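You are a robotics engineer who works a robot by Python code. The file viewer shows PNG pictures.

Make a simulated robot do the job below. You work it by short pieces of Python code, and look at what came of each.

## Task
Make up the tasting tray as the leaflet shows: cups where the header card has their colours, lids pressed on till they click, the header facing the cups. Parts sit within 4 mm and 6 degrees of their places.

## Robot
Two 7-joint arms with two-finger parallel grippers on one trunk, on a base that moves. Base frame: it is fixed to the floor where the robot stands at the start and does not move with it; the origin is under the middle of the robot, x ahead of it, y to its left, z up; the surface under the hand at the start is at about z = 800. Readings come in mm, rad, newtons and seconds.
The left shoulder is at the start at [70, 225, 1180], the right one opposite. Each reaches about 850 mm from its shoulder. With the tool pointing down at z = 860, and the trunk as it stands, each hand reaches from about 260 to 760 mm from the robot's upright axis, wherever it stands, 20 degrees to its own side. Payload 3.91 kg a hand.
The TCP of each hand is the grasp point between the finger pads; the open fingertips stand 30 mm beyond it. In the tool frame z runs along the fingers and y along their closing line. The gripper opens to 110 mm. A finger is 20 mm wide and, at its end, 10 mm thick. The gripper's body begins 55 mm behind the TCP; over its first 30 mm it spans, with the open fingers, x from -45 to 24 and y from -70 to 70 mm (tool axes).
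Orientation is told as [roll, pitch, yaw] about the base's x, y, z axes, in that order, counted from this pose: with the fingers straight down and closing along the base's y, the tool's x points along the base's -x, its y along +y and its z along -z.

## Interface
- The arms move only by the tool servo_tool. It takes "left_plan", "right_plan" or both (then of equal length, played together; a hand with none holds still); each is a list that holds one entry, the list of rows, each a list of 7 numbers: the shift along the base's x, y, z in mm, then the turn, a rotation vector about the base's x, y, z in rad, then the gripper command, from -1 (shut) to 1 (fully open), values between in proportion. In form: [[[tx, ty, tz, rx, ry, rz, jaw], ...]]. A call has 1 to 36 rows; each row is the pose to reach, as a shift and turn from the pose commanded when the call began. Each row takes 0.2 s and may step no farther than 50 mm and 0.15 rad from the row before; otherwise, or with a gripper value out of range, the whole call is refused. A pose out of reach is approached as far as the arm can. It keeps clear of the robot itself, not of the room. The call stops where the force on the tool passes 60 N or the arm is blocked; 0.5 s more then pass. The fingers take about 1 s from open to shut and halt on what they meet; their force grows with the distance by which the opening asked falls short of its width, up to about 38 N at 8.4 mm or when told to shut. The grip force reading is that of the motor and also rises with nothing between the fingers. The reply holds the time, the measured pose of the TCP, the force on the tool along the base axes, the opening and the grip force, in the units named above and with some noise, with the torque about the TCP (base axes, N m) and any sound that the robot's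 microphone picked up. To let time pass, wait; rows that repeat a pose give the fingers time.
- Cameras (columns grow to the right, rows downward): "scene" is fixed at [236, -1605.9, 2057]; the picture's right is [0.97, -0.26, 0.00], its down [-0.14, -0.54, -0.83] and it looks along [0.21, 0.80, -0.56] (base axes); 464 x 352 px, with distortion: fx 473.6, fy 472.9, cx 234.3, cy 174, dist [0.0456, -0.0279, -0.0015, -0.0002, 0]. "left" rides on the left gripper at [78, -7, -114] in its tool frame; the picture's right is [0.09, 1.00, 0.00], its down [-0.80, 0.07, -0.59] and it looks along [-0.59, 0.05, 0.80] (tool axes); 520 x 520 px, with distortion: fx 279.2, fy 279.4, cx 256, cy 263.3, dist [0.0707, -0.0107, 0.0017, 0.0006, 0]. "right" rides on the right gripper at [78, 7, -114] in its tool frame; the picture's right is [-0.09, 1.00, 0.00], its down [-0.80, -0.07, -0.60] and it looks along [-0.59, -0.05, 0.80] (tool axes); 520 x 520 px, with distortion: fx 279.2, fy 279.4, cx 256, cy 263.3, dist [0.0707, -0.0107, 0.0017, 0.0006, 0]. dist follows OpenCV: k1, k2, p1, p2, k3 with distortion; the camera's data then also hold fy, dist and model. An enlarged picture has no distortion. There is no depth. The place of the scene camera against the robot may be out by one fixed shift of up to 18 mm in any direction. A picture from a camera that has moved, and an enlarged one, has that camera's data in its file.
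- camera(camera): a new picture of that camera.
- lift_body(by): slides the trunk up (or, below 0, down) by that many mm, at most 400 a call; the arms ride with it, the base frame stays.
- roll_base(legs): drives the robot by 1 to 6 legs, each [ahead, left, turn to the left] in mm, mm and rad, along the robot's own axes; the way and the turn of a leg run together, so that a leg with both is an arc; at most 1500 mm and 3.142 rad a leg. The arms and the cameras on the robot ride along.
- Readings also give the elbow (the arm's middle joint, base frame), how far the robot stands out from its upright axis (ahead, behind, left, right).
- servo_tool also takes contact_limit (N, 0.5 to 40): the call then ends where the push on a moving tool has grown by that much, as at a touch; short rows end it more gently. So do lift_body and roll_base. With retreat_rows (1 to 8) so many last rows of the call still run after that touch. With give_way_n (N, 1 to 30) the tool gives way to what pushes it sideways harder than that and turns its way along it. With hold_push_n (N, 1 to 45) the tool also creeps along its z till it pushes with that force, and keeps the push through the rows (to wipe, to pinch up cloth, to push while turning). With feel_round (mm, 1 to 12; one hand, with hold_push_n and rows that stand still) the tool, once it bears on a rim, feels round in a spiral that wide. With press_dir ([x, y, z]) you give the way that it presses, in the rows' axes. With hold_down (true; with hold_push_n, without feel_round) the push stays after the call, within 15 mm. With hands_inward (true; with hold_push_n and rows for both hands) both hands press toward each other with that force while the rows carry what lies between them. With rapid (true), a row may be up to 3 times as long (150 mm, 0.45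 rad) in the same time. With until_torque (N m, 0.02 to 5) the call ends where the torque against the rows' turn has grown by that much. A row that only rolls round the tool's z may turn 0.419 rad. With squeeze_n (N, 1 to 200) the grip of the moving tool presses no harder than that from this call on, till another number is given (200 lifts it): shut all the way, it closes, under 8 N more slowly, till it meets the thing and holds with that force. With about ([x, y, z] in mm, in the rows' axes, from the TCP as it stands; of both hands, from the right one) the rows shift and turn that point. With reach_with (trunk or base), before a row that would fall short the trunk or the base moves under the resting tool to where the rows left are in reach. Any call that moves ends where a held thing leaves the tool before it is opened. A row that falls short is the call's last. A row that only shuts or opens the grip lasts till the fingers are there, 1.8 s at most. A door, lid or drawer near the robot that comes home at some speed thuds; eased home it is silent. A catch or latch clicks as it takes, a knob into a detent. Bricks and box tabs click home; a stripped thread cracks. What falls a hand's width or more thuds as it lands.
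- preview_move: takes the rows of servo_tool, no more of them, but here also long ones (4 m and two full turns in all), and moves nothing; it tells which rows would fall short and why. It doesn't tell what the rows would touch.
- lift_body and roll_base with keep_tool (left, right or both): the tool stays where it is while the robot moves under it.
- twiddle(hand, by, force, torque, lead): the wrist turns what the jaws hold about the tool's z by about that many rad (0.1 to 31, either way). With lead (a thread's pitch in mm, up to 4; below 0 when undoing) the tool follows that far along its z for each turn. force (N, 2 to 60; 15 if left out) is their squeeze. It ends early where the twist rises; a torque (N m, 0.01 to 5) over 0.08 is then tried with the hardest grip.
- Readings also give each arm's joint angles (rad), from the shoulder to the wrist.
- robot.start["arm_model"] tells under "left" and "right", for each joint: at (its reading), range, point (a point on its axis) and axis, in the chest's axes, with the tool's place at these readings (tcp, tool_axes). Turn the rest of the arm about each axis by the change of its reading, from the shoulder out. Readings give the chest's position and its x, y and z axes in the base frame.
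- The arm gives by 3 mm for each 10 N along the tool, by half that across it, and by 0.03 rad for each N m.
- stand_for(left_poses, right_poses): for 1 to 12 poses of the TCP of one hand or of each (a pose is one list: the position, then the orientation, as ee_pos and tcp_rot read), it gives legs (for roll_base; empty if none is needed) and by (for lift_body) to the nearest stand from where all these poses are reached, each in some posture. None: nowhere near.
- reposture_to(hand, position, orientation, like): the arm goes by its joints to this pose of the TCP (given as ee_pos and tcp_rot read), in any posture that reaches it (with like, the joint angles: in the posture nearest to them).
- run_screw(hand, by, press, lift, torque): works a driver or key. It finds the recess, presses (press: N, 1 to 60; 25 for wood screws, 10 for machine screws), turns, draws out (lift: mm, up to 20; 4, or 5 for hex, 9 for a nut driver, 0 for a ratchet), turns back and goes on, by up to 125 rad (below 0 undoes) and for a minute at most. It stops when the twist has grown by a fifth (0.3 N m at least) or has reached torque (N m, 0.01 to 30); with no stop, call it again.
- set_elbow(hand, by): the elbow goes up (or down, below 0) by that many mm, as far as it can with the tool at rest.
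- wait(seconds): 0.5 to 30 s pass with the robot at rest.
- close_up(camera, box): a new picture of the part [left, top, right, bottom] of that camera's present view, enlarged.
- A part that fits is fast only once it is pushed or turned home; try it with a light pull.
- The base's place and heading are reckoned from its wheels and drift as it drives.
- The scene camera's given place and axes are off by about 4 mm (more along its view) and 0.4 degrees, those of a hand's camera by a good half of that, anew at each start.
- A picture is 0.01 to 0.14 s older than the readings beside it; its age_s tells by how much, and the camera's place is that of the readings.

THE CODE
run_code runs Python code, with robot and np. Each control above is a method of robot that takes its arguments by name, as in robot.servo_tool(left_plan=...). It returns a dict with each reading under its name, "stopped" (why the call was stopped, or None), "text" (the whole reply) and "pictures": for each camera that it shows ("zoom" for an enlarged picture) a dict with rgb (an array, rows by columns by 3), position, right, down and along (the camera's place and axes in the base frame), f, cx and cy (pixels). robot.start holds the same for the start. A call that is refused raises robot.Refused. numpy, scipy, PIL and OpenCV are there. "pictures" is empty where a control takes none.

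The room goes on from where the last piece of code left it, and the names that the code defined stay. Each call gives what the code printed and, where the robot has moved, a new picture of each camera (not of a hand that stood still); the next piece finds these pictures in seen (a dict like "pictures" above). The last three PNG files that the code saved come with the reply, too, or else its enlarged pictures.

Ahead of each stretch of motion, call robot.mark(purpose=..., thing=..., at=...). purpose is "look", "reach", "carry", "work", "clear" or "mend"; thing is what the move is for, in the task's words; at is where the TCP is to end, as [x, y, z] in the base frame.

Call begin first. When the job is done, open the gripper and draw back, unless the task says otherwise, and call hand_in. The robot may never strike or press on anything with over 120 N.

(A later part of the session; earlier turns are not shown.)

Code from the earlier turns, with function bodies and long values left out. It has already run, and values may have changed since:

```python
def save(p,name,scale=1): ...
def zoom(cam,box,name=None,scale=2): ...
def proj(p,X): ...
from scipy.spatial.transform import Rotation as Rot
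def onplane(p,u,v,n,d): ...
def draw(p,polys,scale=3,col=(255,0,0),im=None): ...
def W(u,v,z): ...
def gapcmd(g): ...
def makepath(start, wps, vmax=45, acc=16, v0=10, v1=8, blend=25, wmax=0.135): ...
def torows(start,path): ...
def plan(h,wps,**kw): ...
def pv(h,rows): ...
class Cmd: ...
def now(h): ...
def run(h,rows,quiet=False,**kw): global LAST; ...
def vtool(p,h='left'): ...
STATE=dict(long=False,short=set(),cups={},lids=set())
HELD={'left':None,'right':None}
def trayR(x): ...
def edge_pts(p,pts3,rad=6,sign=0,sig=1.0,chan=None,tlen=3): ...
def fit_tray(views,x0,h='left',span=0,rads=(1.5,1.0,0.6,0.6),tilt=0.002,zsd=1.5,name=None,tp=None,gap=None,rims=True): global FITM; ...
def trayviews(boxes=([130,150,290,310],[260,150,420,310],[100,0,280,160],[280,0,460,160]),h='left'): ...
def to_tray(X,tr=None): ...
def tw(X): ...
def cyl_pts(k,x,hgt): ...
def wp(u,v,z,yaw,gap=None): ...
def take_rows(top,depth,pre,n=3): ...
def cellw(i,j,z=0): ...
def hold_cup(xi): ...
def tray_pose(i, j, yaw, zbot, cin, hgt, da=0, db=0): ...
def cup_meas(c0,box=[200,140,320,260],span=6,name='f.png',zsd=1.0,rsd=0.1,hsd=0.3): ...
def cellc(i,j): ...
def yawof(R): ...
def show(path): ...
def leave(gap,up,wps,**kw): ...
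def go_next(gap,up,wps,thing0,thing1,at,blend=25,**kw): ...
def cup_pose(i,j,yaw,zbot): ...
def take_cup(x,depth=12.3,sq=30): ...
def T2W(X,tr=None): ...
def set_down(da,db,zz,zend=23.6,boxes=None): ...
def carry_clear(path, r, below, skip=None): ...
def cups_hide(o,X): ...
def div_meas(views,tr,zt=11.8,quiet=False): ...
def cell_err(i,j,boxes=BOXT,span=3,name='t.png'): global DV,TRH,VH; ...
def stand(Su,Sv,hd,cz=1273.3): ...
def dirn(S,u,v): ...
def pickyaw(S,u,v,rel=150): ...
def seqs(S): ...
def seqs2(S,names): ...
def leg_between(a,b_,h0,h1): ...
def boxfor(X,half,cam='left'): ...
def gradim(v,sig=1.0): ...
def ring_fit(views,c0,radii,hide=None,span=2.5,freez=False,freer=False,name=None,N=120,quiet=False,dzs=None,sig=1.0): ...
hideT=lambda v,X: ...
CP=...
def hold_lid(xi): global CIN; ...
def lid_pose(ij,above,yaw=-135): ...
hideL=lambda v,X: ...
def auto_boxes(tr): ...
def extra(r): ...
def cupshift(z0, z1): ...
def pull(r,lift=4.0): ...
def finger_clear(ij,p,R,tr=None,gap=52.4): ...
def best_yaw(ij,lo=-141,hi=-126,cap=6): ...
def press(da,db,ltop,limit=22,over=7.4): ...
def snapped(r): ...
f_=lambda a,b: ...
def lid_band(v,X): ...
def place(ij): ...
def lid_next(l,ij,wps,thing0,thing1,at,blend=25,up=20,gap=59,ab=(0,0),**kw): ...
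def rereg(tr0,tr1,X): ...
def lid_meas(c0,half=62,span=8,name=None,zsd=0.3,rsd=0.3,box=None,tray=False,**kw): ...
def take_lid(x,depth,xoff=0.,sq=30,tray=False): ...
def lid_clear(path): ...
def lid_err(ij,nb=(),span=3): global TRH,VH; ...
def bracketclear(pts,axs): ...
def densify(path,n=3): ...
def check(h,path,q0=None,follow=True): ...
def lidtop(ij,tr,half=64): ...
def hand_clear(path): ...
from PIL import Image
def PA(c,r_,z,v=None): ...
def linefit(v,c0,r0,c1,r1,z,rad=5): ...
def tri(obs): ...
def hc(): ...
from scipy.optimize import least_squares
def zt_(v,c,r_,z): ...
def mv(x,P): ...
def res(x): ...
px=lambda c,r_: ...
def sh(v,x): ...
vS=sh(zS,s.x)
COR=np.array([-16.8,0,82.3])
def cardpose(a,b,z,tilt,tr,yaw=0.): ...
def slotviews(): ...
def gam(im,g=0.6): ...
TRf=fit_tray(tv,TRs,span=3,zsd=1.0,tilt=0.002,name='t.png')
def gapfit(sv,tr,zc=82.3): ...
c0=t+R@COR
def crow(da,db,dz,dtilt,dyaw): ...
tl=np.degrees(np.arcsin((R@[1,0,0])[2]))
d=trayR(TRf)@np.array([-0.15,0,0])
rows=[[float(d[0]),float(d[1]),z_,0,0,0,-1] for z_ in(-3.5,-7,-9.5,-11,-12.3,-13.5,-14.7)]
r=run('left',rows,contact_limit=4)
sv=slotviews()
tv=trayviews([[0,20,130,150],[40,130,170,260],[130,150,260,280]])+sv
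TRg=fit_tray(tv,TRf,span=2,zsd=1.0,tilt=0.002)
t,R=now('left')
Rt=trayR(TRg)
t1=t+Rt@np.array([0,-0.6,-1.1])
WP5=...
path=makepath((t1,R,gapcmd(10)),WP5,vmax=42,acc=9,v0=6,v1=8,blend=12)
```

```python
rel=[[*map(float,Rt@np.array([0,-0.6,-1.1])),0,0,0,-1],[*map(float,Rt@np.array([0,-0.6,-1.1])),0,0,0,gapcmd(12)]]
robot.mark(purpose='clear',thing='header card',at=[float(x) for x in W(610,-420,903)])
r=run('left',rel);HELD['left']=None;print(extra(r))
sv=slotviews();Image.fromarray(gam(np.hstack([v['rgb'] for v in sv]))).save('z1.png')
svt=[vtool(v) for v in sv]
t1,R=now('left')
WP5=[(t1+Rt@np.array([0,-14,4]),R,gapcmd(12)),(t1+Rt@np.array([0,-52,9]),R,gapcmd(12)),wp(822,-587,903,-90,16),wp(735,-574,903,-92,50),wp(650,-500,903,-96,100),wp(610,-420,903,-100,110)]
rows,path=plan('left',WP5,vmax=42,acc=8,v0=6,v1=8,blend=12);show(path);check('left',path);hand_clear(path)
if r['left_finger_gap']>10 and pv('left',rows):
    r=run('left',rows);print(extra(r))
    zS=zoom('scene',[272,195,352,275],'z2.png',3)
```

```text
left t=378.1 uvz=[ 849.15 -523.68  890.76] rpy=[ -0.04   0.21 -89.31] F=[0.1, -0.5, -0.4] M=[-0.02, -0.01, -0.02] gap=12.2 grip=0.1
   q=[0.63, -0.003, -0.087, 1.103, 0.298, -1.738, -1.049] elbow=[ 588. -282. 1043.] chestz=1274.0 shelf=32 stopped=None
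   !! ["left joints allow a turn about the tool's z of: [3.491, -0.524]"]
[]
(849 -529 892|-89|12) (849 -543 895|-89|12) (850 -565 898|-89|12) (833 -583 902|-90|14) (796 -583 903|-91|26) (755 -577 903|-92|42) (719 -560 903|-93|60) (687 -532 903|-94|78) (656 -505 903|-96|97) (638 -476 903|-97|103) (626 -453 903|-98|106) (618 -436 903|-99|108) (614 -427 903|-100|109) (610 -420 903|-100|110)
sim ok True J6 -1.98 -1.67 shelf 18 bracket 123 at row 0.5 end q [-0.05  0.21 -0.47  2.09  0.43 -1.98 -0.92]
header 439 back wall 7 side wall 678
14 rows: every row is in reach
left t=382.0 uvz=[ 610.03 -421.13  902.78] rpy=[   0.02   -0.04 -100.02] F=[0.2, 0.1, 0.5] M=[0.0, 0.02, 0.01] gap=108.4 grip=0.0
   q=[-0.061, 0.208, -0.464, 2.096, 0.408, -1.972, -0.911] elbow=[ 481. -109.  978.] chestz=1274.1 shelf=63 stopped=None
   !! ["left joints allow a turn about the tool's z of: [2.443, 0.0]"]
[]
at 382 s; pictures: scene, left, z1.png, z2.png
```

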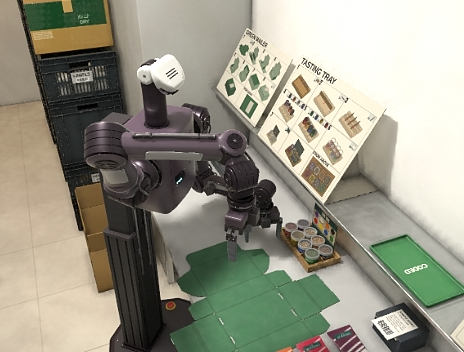

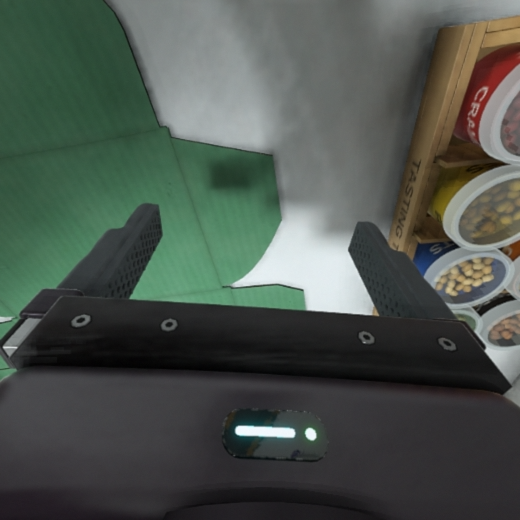

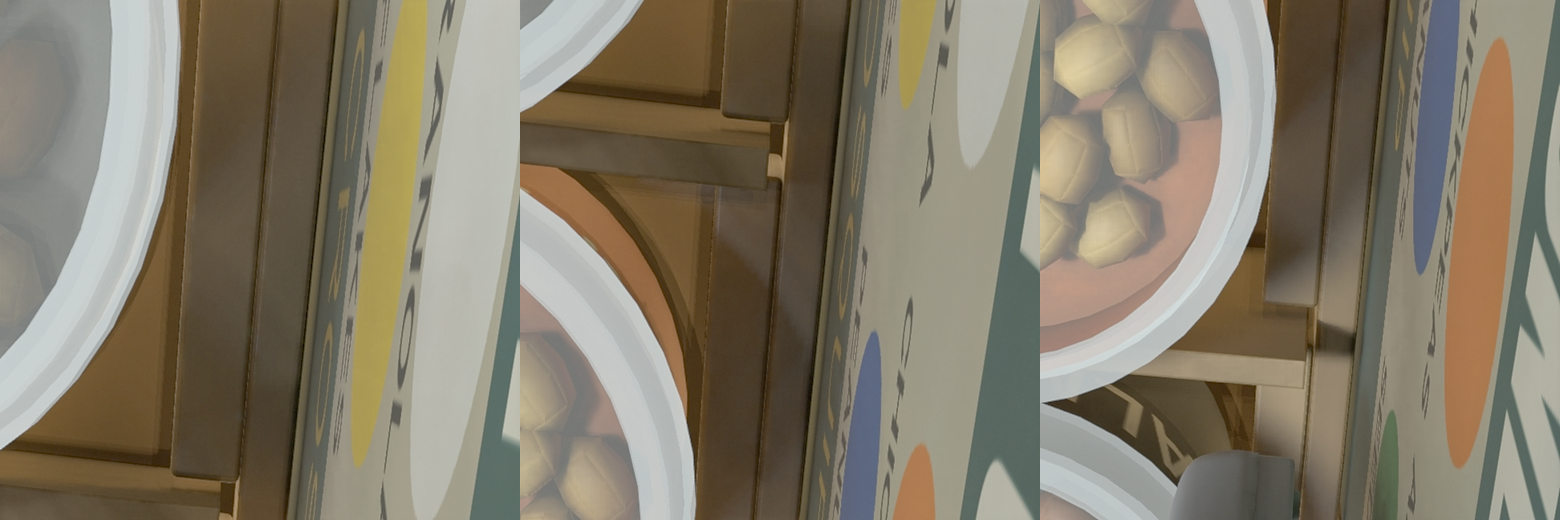

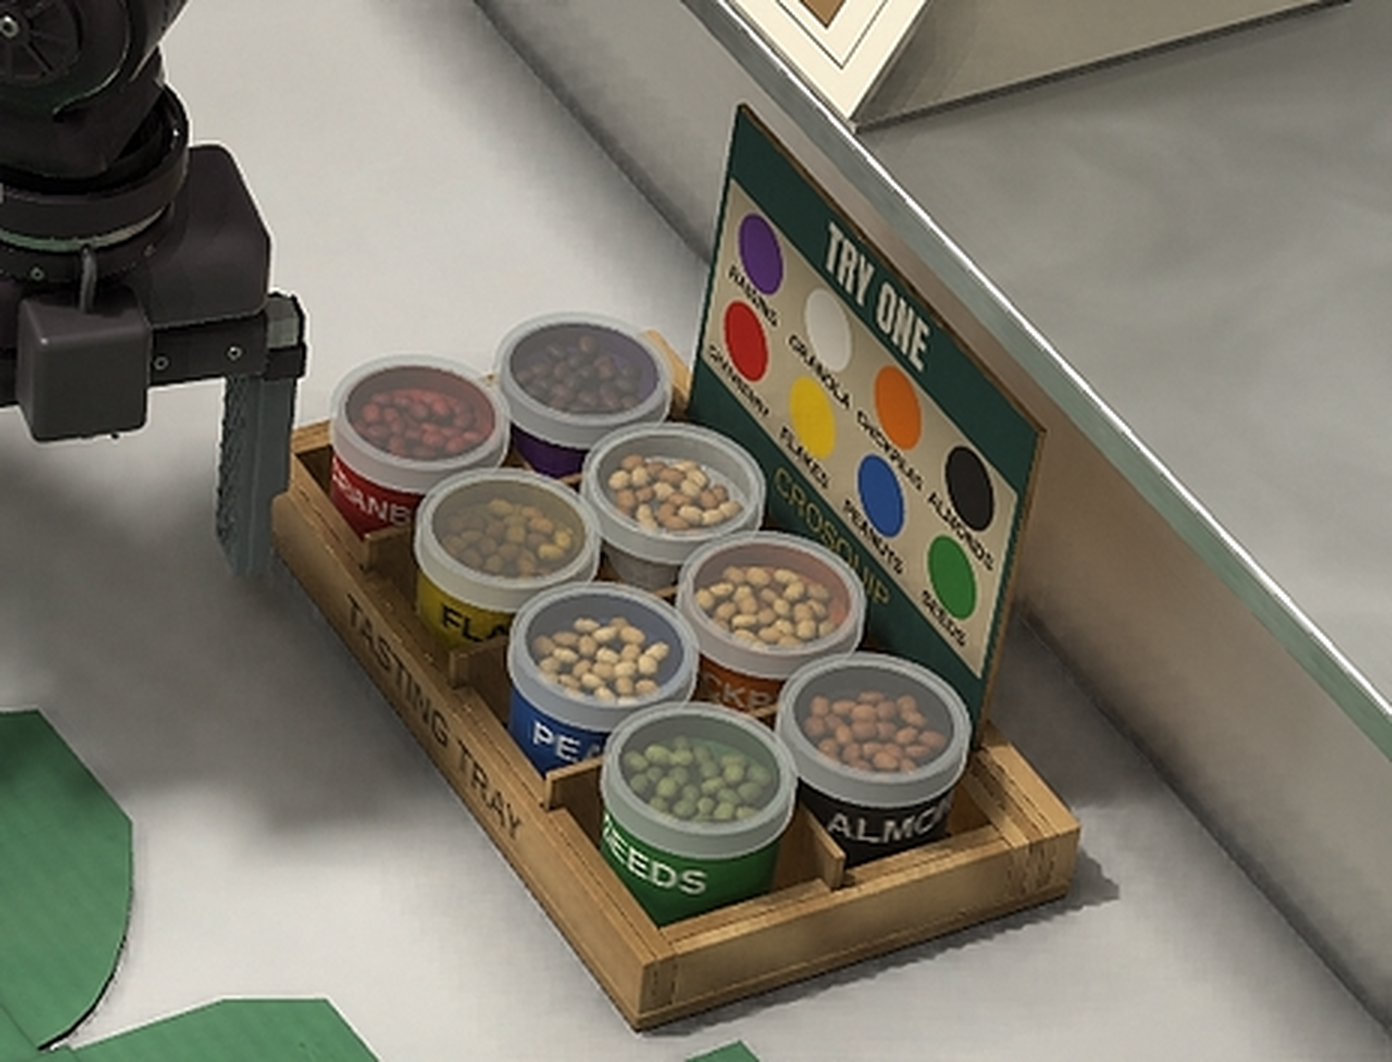

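```python
F_=[('yellow',(906-520,110),22.5),('blue',(873-520,330),22.5),('white',(970-520,168),-8.5),('orange',(921-520,443),-8.5),('Y',(998-520,459),-40.5)]
Q=np.array([zt_(svt[1],*q,z_) for n_,q,z_ in F_]);print(Q)
k=np.polyfit(Q[:,2],Q[:,1],1);print('lean deg',-np.degrees(k[0]),'front face y at wall top (z=62.5), bottom, middle',np.polyval(k,[62.5,82.3,17.3]))
# slot's front edge in the same pictures
S=[]
for v,(c0_,r0_,c1_,r1_) in zip(svt[1:2],[(842-520,10,811-520,500)]):
    a=zt_(v,c0_,r0_,62.5);b=zt_(v,c1_,r1_,62.5);P3=a+(b-a)*np.linspace(0,1,30)[:,None]
    e=edge_pts(v,P3,rad=8,tlen=4);S+=[zt_(v,c,r_,62.5) for c,r_,m in e if m>0.7]
S=np.array(S);print('edge y',np.round(S[:,1],2))
im=np.array(Image.fromarray(gam(svt[1]['rgb'],0.5)[100:360,230:490]).resize((1040,1040),Image.LANCZOS));Image.fromarray(im).save('z1.png')
for y_ in(-2,-1,0,1): print(y_,(proj(svt[1],np.array([[60,y_,62.5]]))[0]-[230,100]+.5)*4)
```

```text
[[ 70.42   1.64  22.5 ]
 [ 56.84   1.18  22.5 ]
 [ 70.25   3.02  -8.5 ]
 [ 56.47   2.46  -8.5 ]
 [ 63.3    2.2  -40.5 ]]
lean deg 0.9522204278838751 front face y at wall top (z=62.5), bottom, middle [1.02 0.69 1.77]
edge y [-1.05 -1.06 -1.06 -1.05 -1.05 -1.05 -1.05 -1.05 -1.05 -1.04 -1.04 -1.04 -1.04 -1.03 -1.04 -1.04 -1.04 -1.04 -1.05 -1.04 -1.04 -1.04 -1.04 -0.48]
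-2 [283.31 411.45]
-1 [327.44 416.18]
0 [371.54 420.9 ]
1 [415.61 425.62]
at 382 s; pictures: z1.png
```

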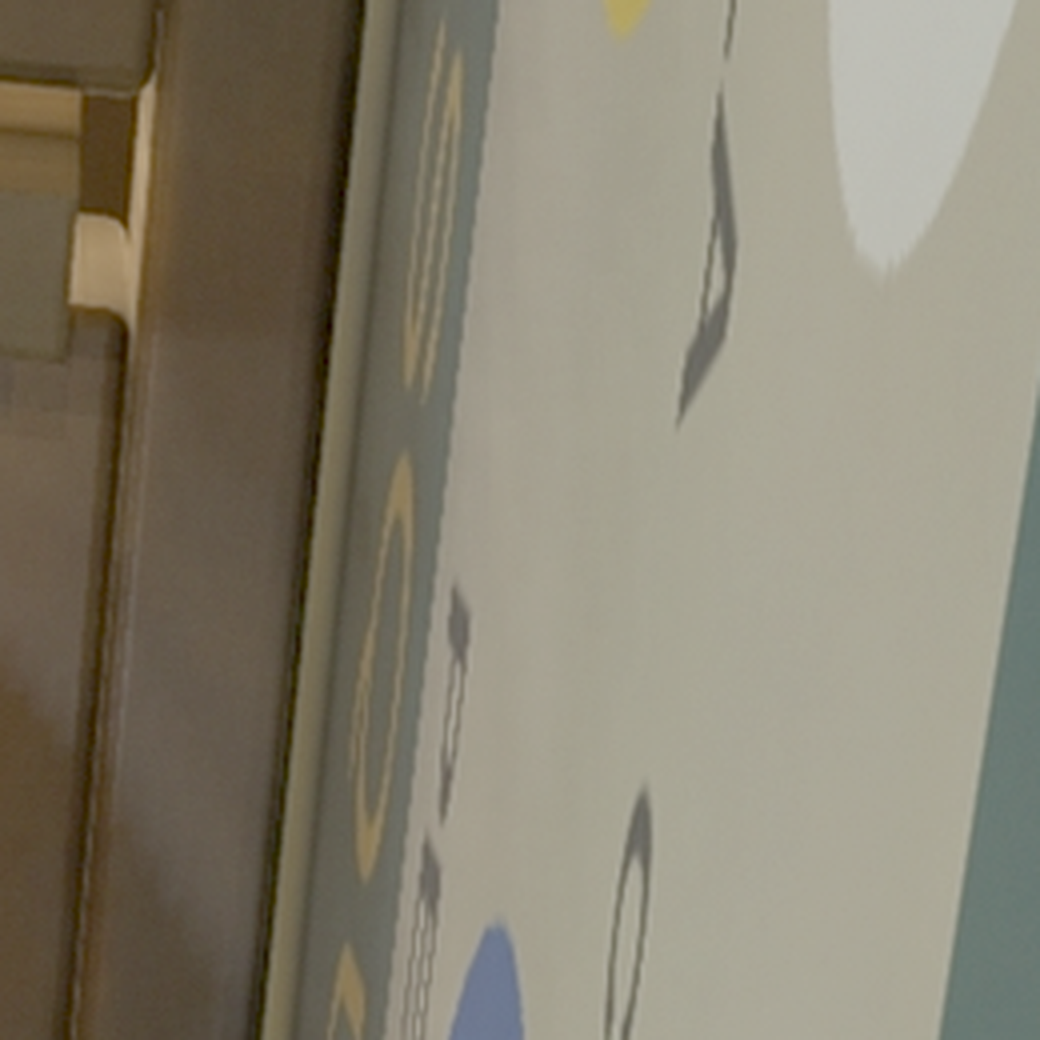

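```python
zN=zoom('scene',[296,200,356,260]);save(zN,'z1.png',3)
def edge_lean(v,p0,p1,Xref,rad=4):
    # fit an image line to an upright edge, return its lean about the tray's long axis
    n_=trayR(TRg)[:,1];d_=n_@Xref
    a=onplane(v,*p0,n_,d_);b=onplane(v,*p1,n_,d_);P3=a+(b-a)*np.linspace(0,1,40)[:,None]
    e=edge_pts(v,P3,rad=rad,tlen=2);Q=np.array([to_tray(onplane(v,c,r_,n_,d_),TRg) for c,r_,m in e if m>2])
    s=least_squares(lambda k:np.polyval(k,Q[:,2])-Q[:,0],[0,np.median(Q[:,0])],loss='cauchy',f_scale=0.15)
    print('lean %.2f n %d med %.2f z'%(np.degrees(s.x[0]),len(Q),np.median(np.abs(s.fun))),Q[:,2].min().round(),Q[:,2].max().round());return s.x
k0=edge_lean(vS,px(427.5,392),px(447,105),T2W(np.array([64,286.5,0]),TRg))
vN=sh(zS,[-20.36,-10.33])
k1=edge_lean(vN,px(688,410),px(736,118),T2W(np.array([64,80,0]),TRg))
print('lean now',np.degrees(k1[0]-k0[0]))
```

```text
lean -0.11 n 40 med 0.09 z 3.0 89.0
lean 2.59 n 40 med 0.18 z 1.0 110.0
lean now 2.704166400647825
at 382 s; pictures: z1.png
```

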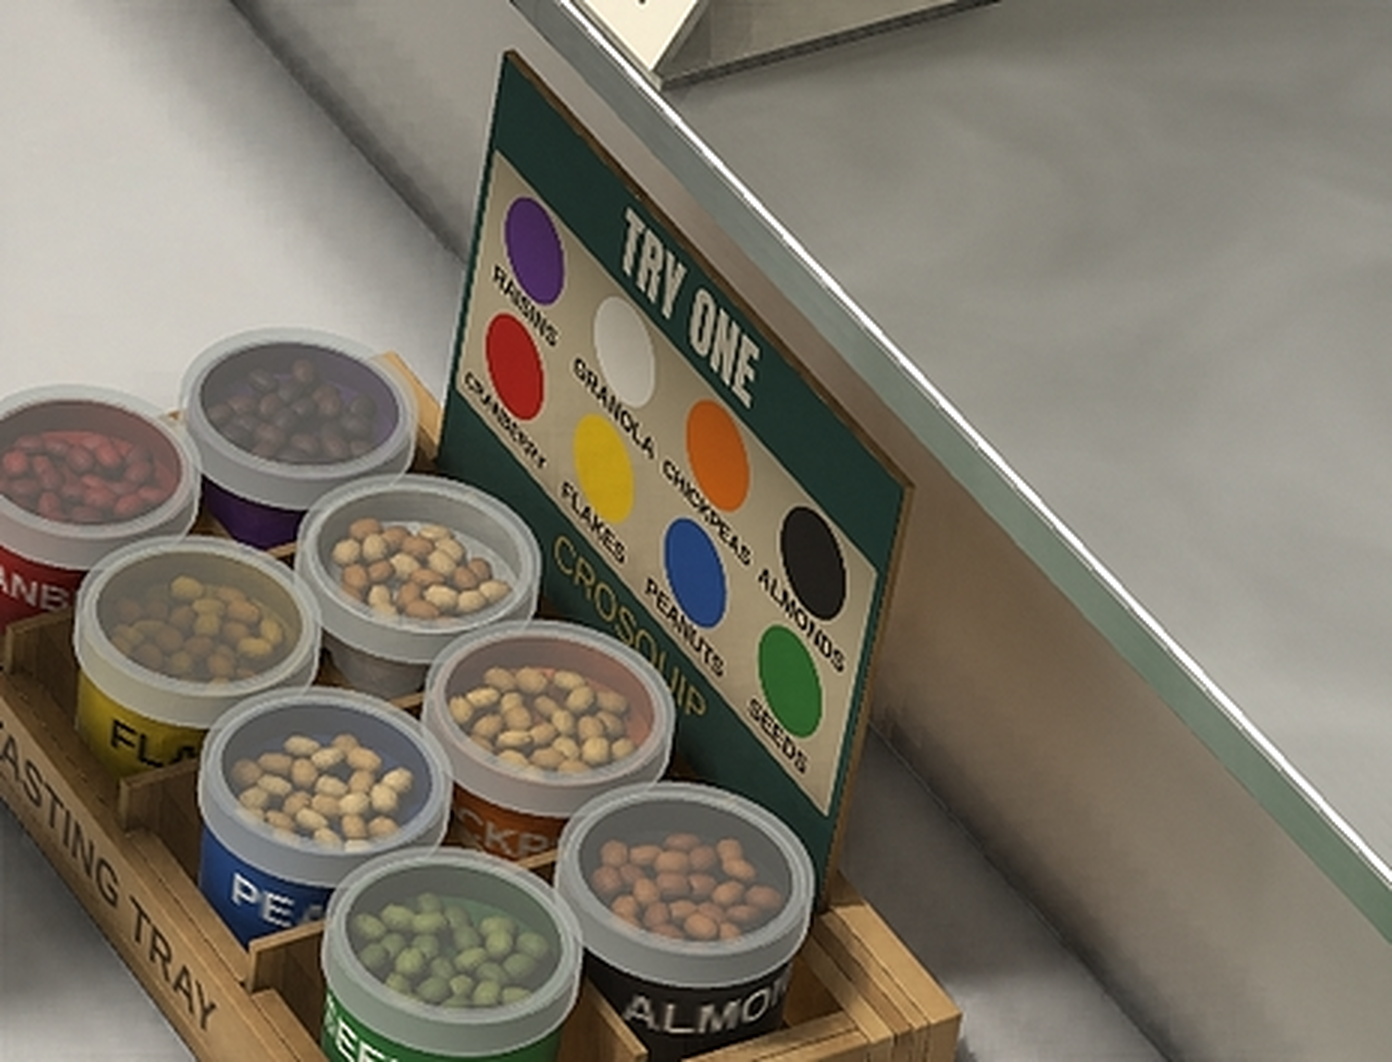

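```python
for ij in sorted(CP): print(ij,STATE['cups'][ij],np.round(CP[ij],1))
p0=robot.start['pictures']['scene']['rgb'];p1=robot.camera(camera='scene')['pictures']['scene']['rgb']
a=np.array(Image.fromarray(p0).resize((928,704),Image.LANCZOS));b=np.array(Image.fromarray(p1).resize((928,704),Image.LANCZOS))
Image.fromarray(np.vstack([a,b])).save('z1.png')
zz=[zoom('left',b_) for b_ in([390,10,520,140],[390,130,520,260],[390,230,520,360])]
Image.fromarray(gam(np.hstack([v['rgb'] for v in zz]),0.8)).save('z2.png')
```

```text
(0, 0) purple [27.9 81.8]
(0, 1) white [27. 27.]
(0, 2) orange [ 27.5 -27. ]
(0, 3) black [ 26.8 -81.6]
(1, 0) red [-27.   81.2]
(1, 1) yellow [-28.6  26.1]
(1, 2) blue [-27.1 -27.8]
(1, 3) green [-28.3 -81.7]
at 382 s; pictures: z1.png, z2.png
```

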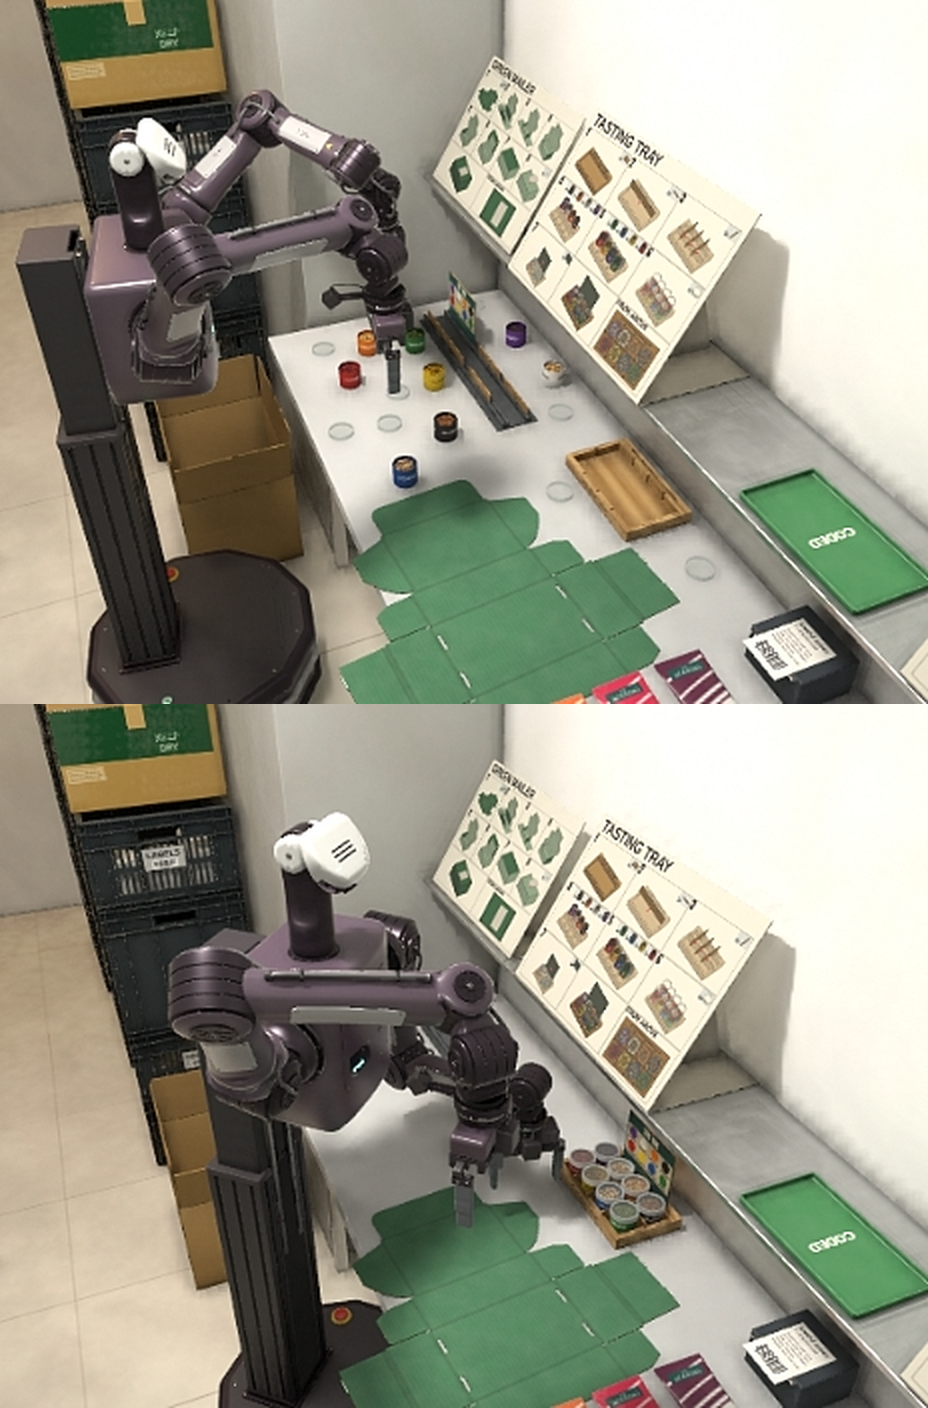

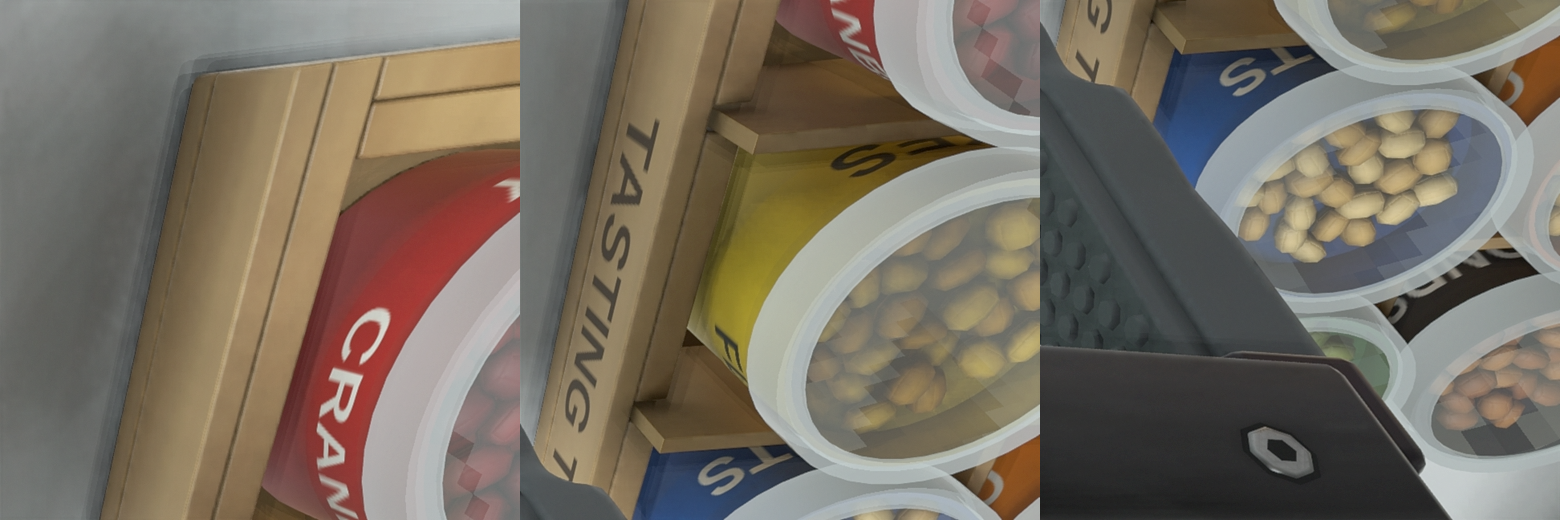

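```python
zF=zoom('scene',[275,215,345,275]);th=np.linspace(0,2*np.pi,73)
cells={ij:np.array([27.3*(1 if ij[0]==0 else -1),81.6-54.4*ij[1]]) for ij in CP}
def ring(c,r_,z): return np.array([T2W(np.array([c[0]+r_*np.cos(a),c[1]+r_*np.sin(a),z]),TRg) for a in th])
x=np.array([-20.4,-10.3])
for it in range(4):
    v=sh(zF,x);obs={}
    for ij in cells:
        P3=ring(cells[ij],21.5,28.7);e=edge_pts(v,P3,rad=4 if it<2 else 3,tlen=1);q=proj(v,P3);t_=np.gradient(q,axis=0);t_/=np.linalg.norm(t_,axis=1)[:,None]
        ok=e[:,2]>2;obs[ij]=(P3[ok],e[ok,:2],np.c_[t_[:,1],-t_[:,0]][ok])
    s=least_squares(lambda y:np.concatenate([((proj(sh(zF,y),P)-e)*n).sum(1) for P,e,n in obs.values()]),x,loss='cauchy');x=s.x
v=sh(zF,x);print(x)
for ij,(P,e,n) in sorted(obs.items()):
    s=least_squares(lambda y:((proj(sh(v,y),P)-e)*n).sum(1),[0,0],loss='cauchy');print(STATE['cups'][ij],'offset in the picture plane, mm',np.round(-s.x,1))
Image.fromarray(draw(v,[ring(c,26.2,28.7) for c in cells.values()],3)).save('z1.png')
```

```text
[-19.65 -10.89]
purple offset in the picture plane, mm [ 1.6 -0.2]
white offset in the picture plane, mm [0.2 0.7]
orange offset in the picture plane, mm [ 0.4 -0.1]
black offset in the picture plane, mm [-0.4  1.1]
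red offset in the picture plane, mm [ 0.8 -1.2]
yellow offset in the picture plane, mm [ 0. -0.]
blue offset in the picture plane, mm [-0.3 -0.3]
green offset in the picture plane, mm [-1.3  0. ]
at 382 s; pictures: z1.png
```

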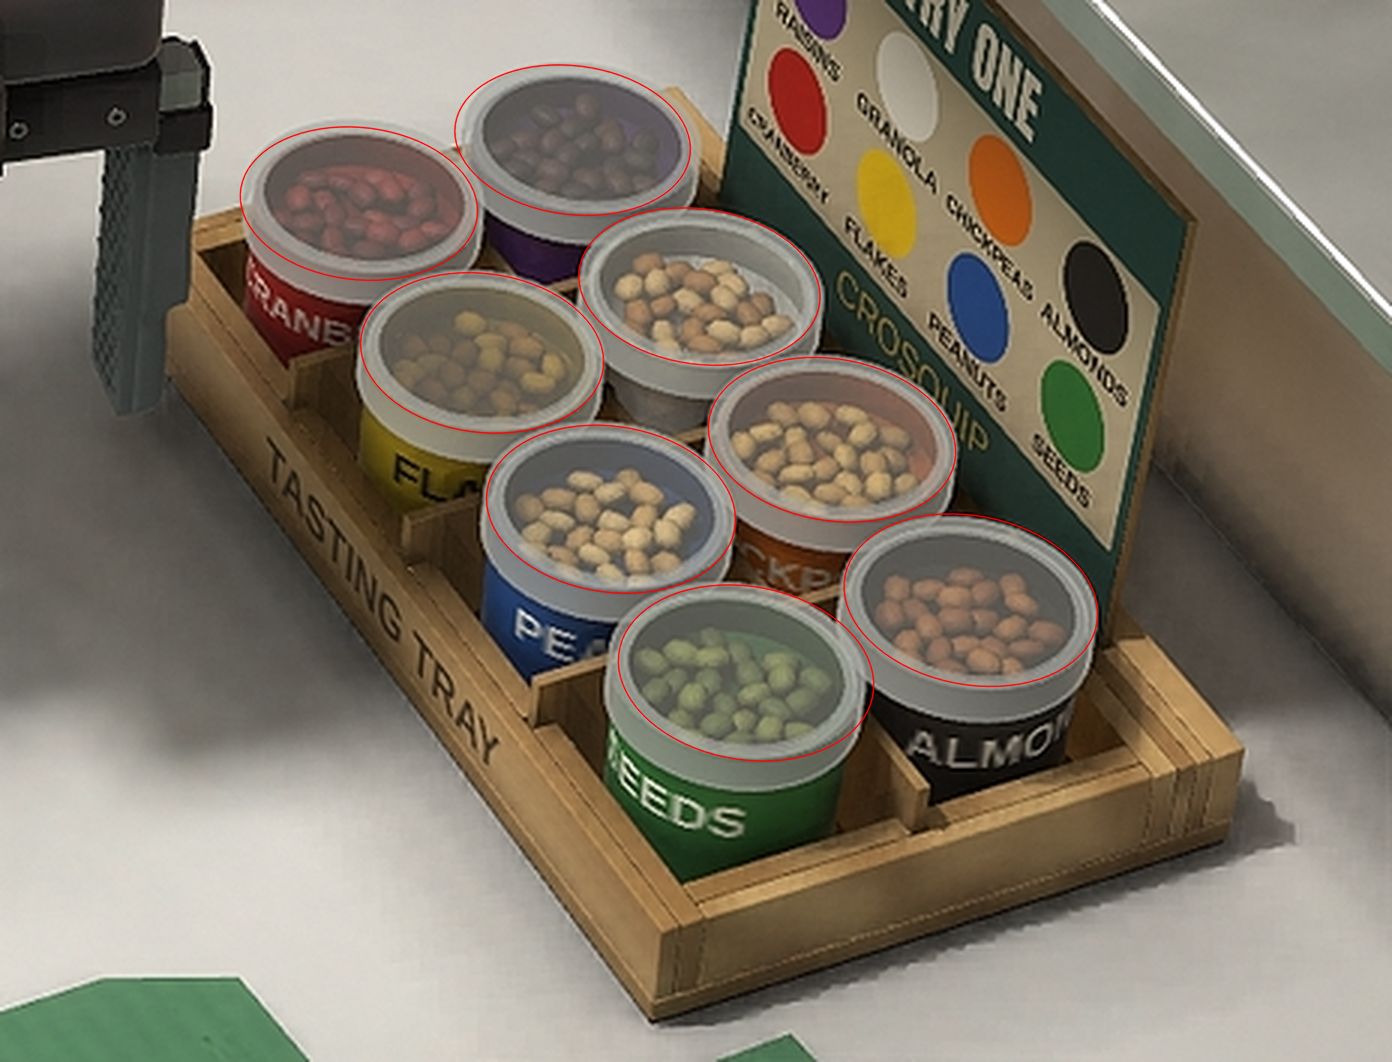

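Request:
hand_in()

```text
Handed in.
```

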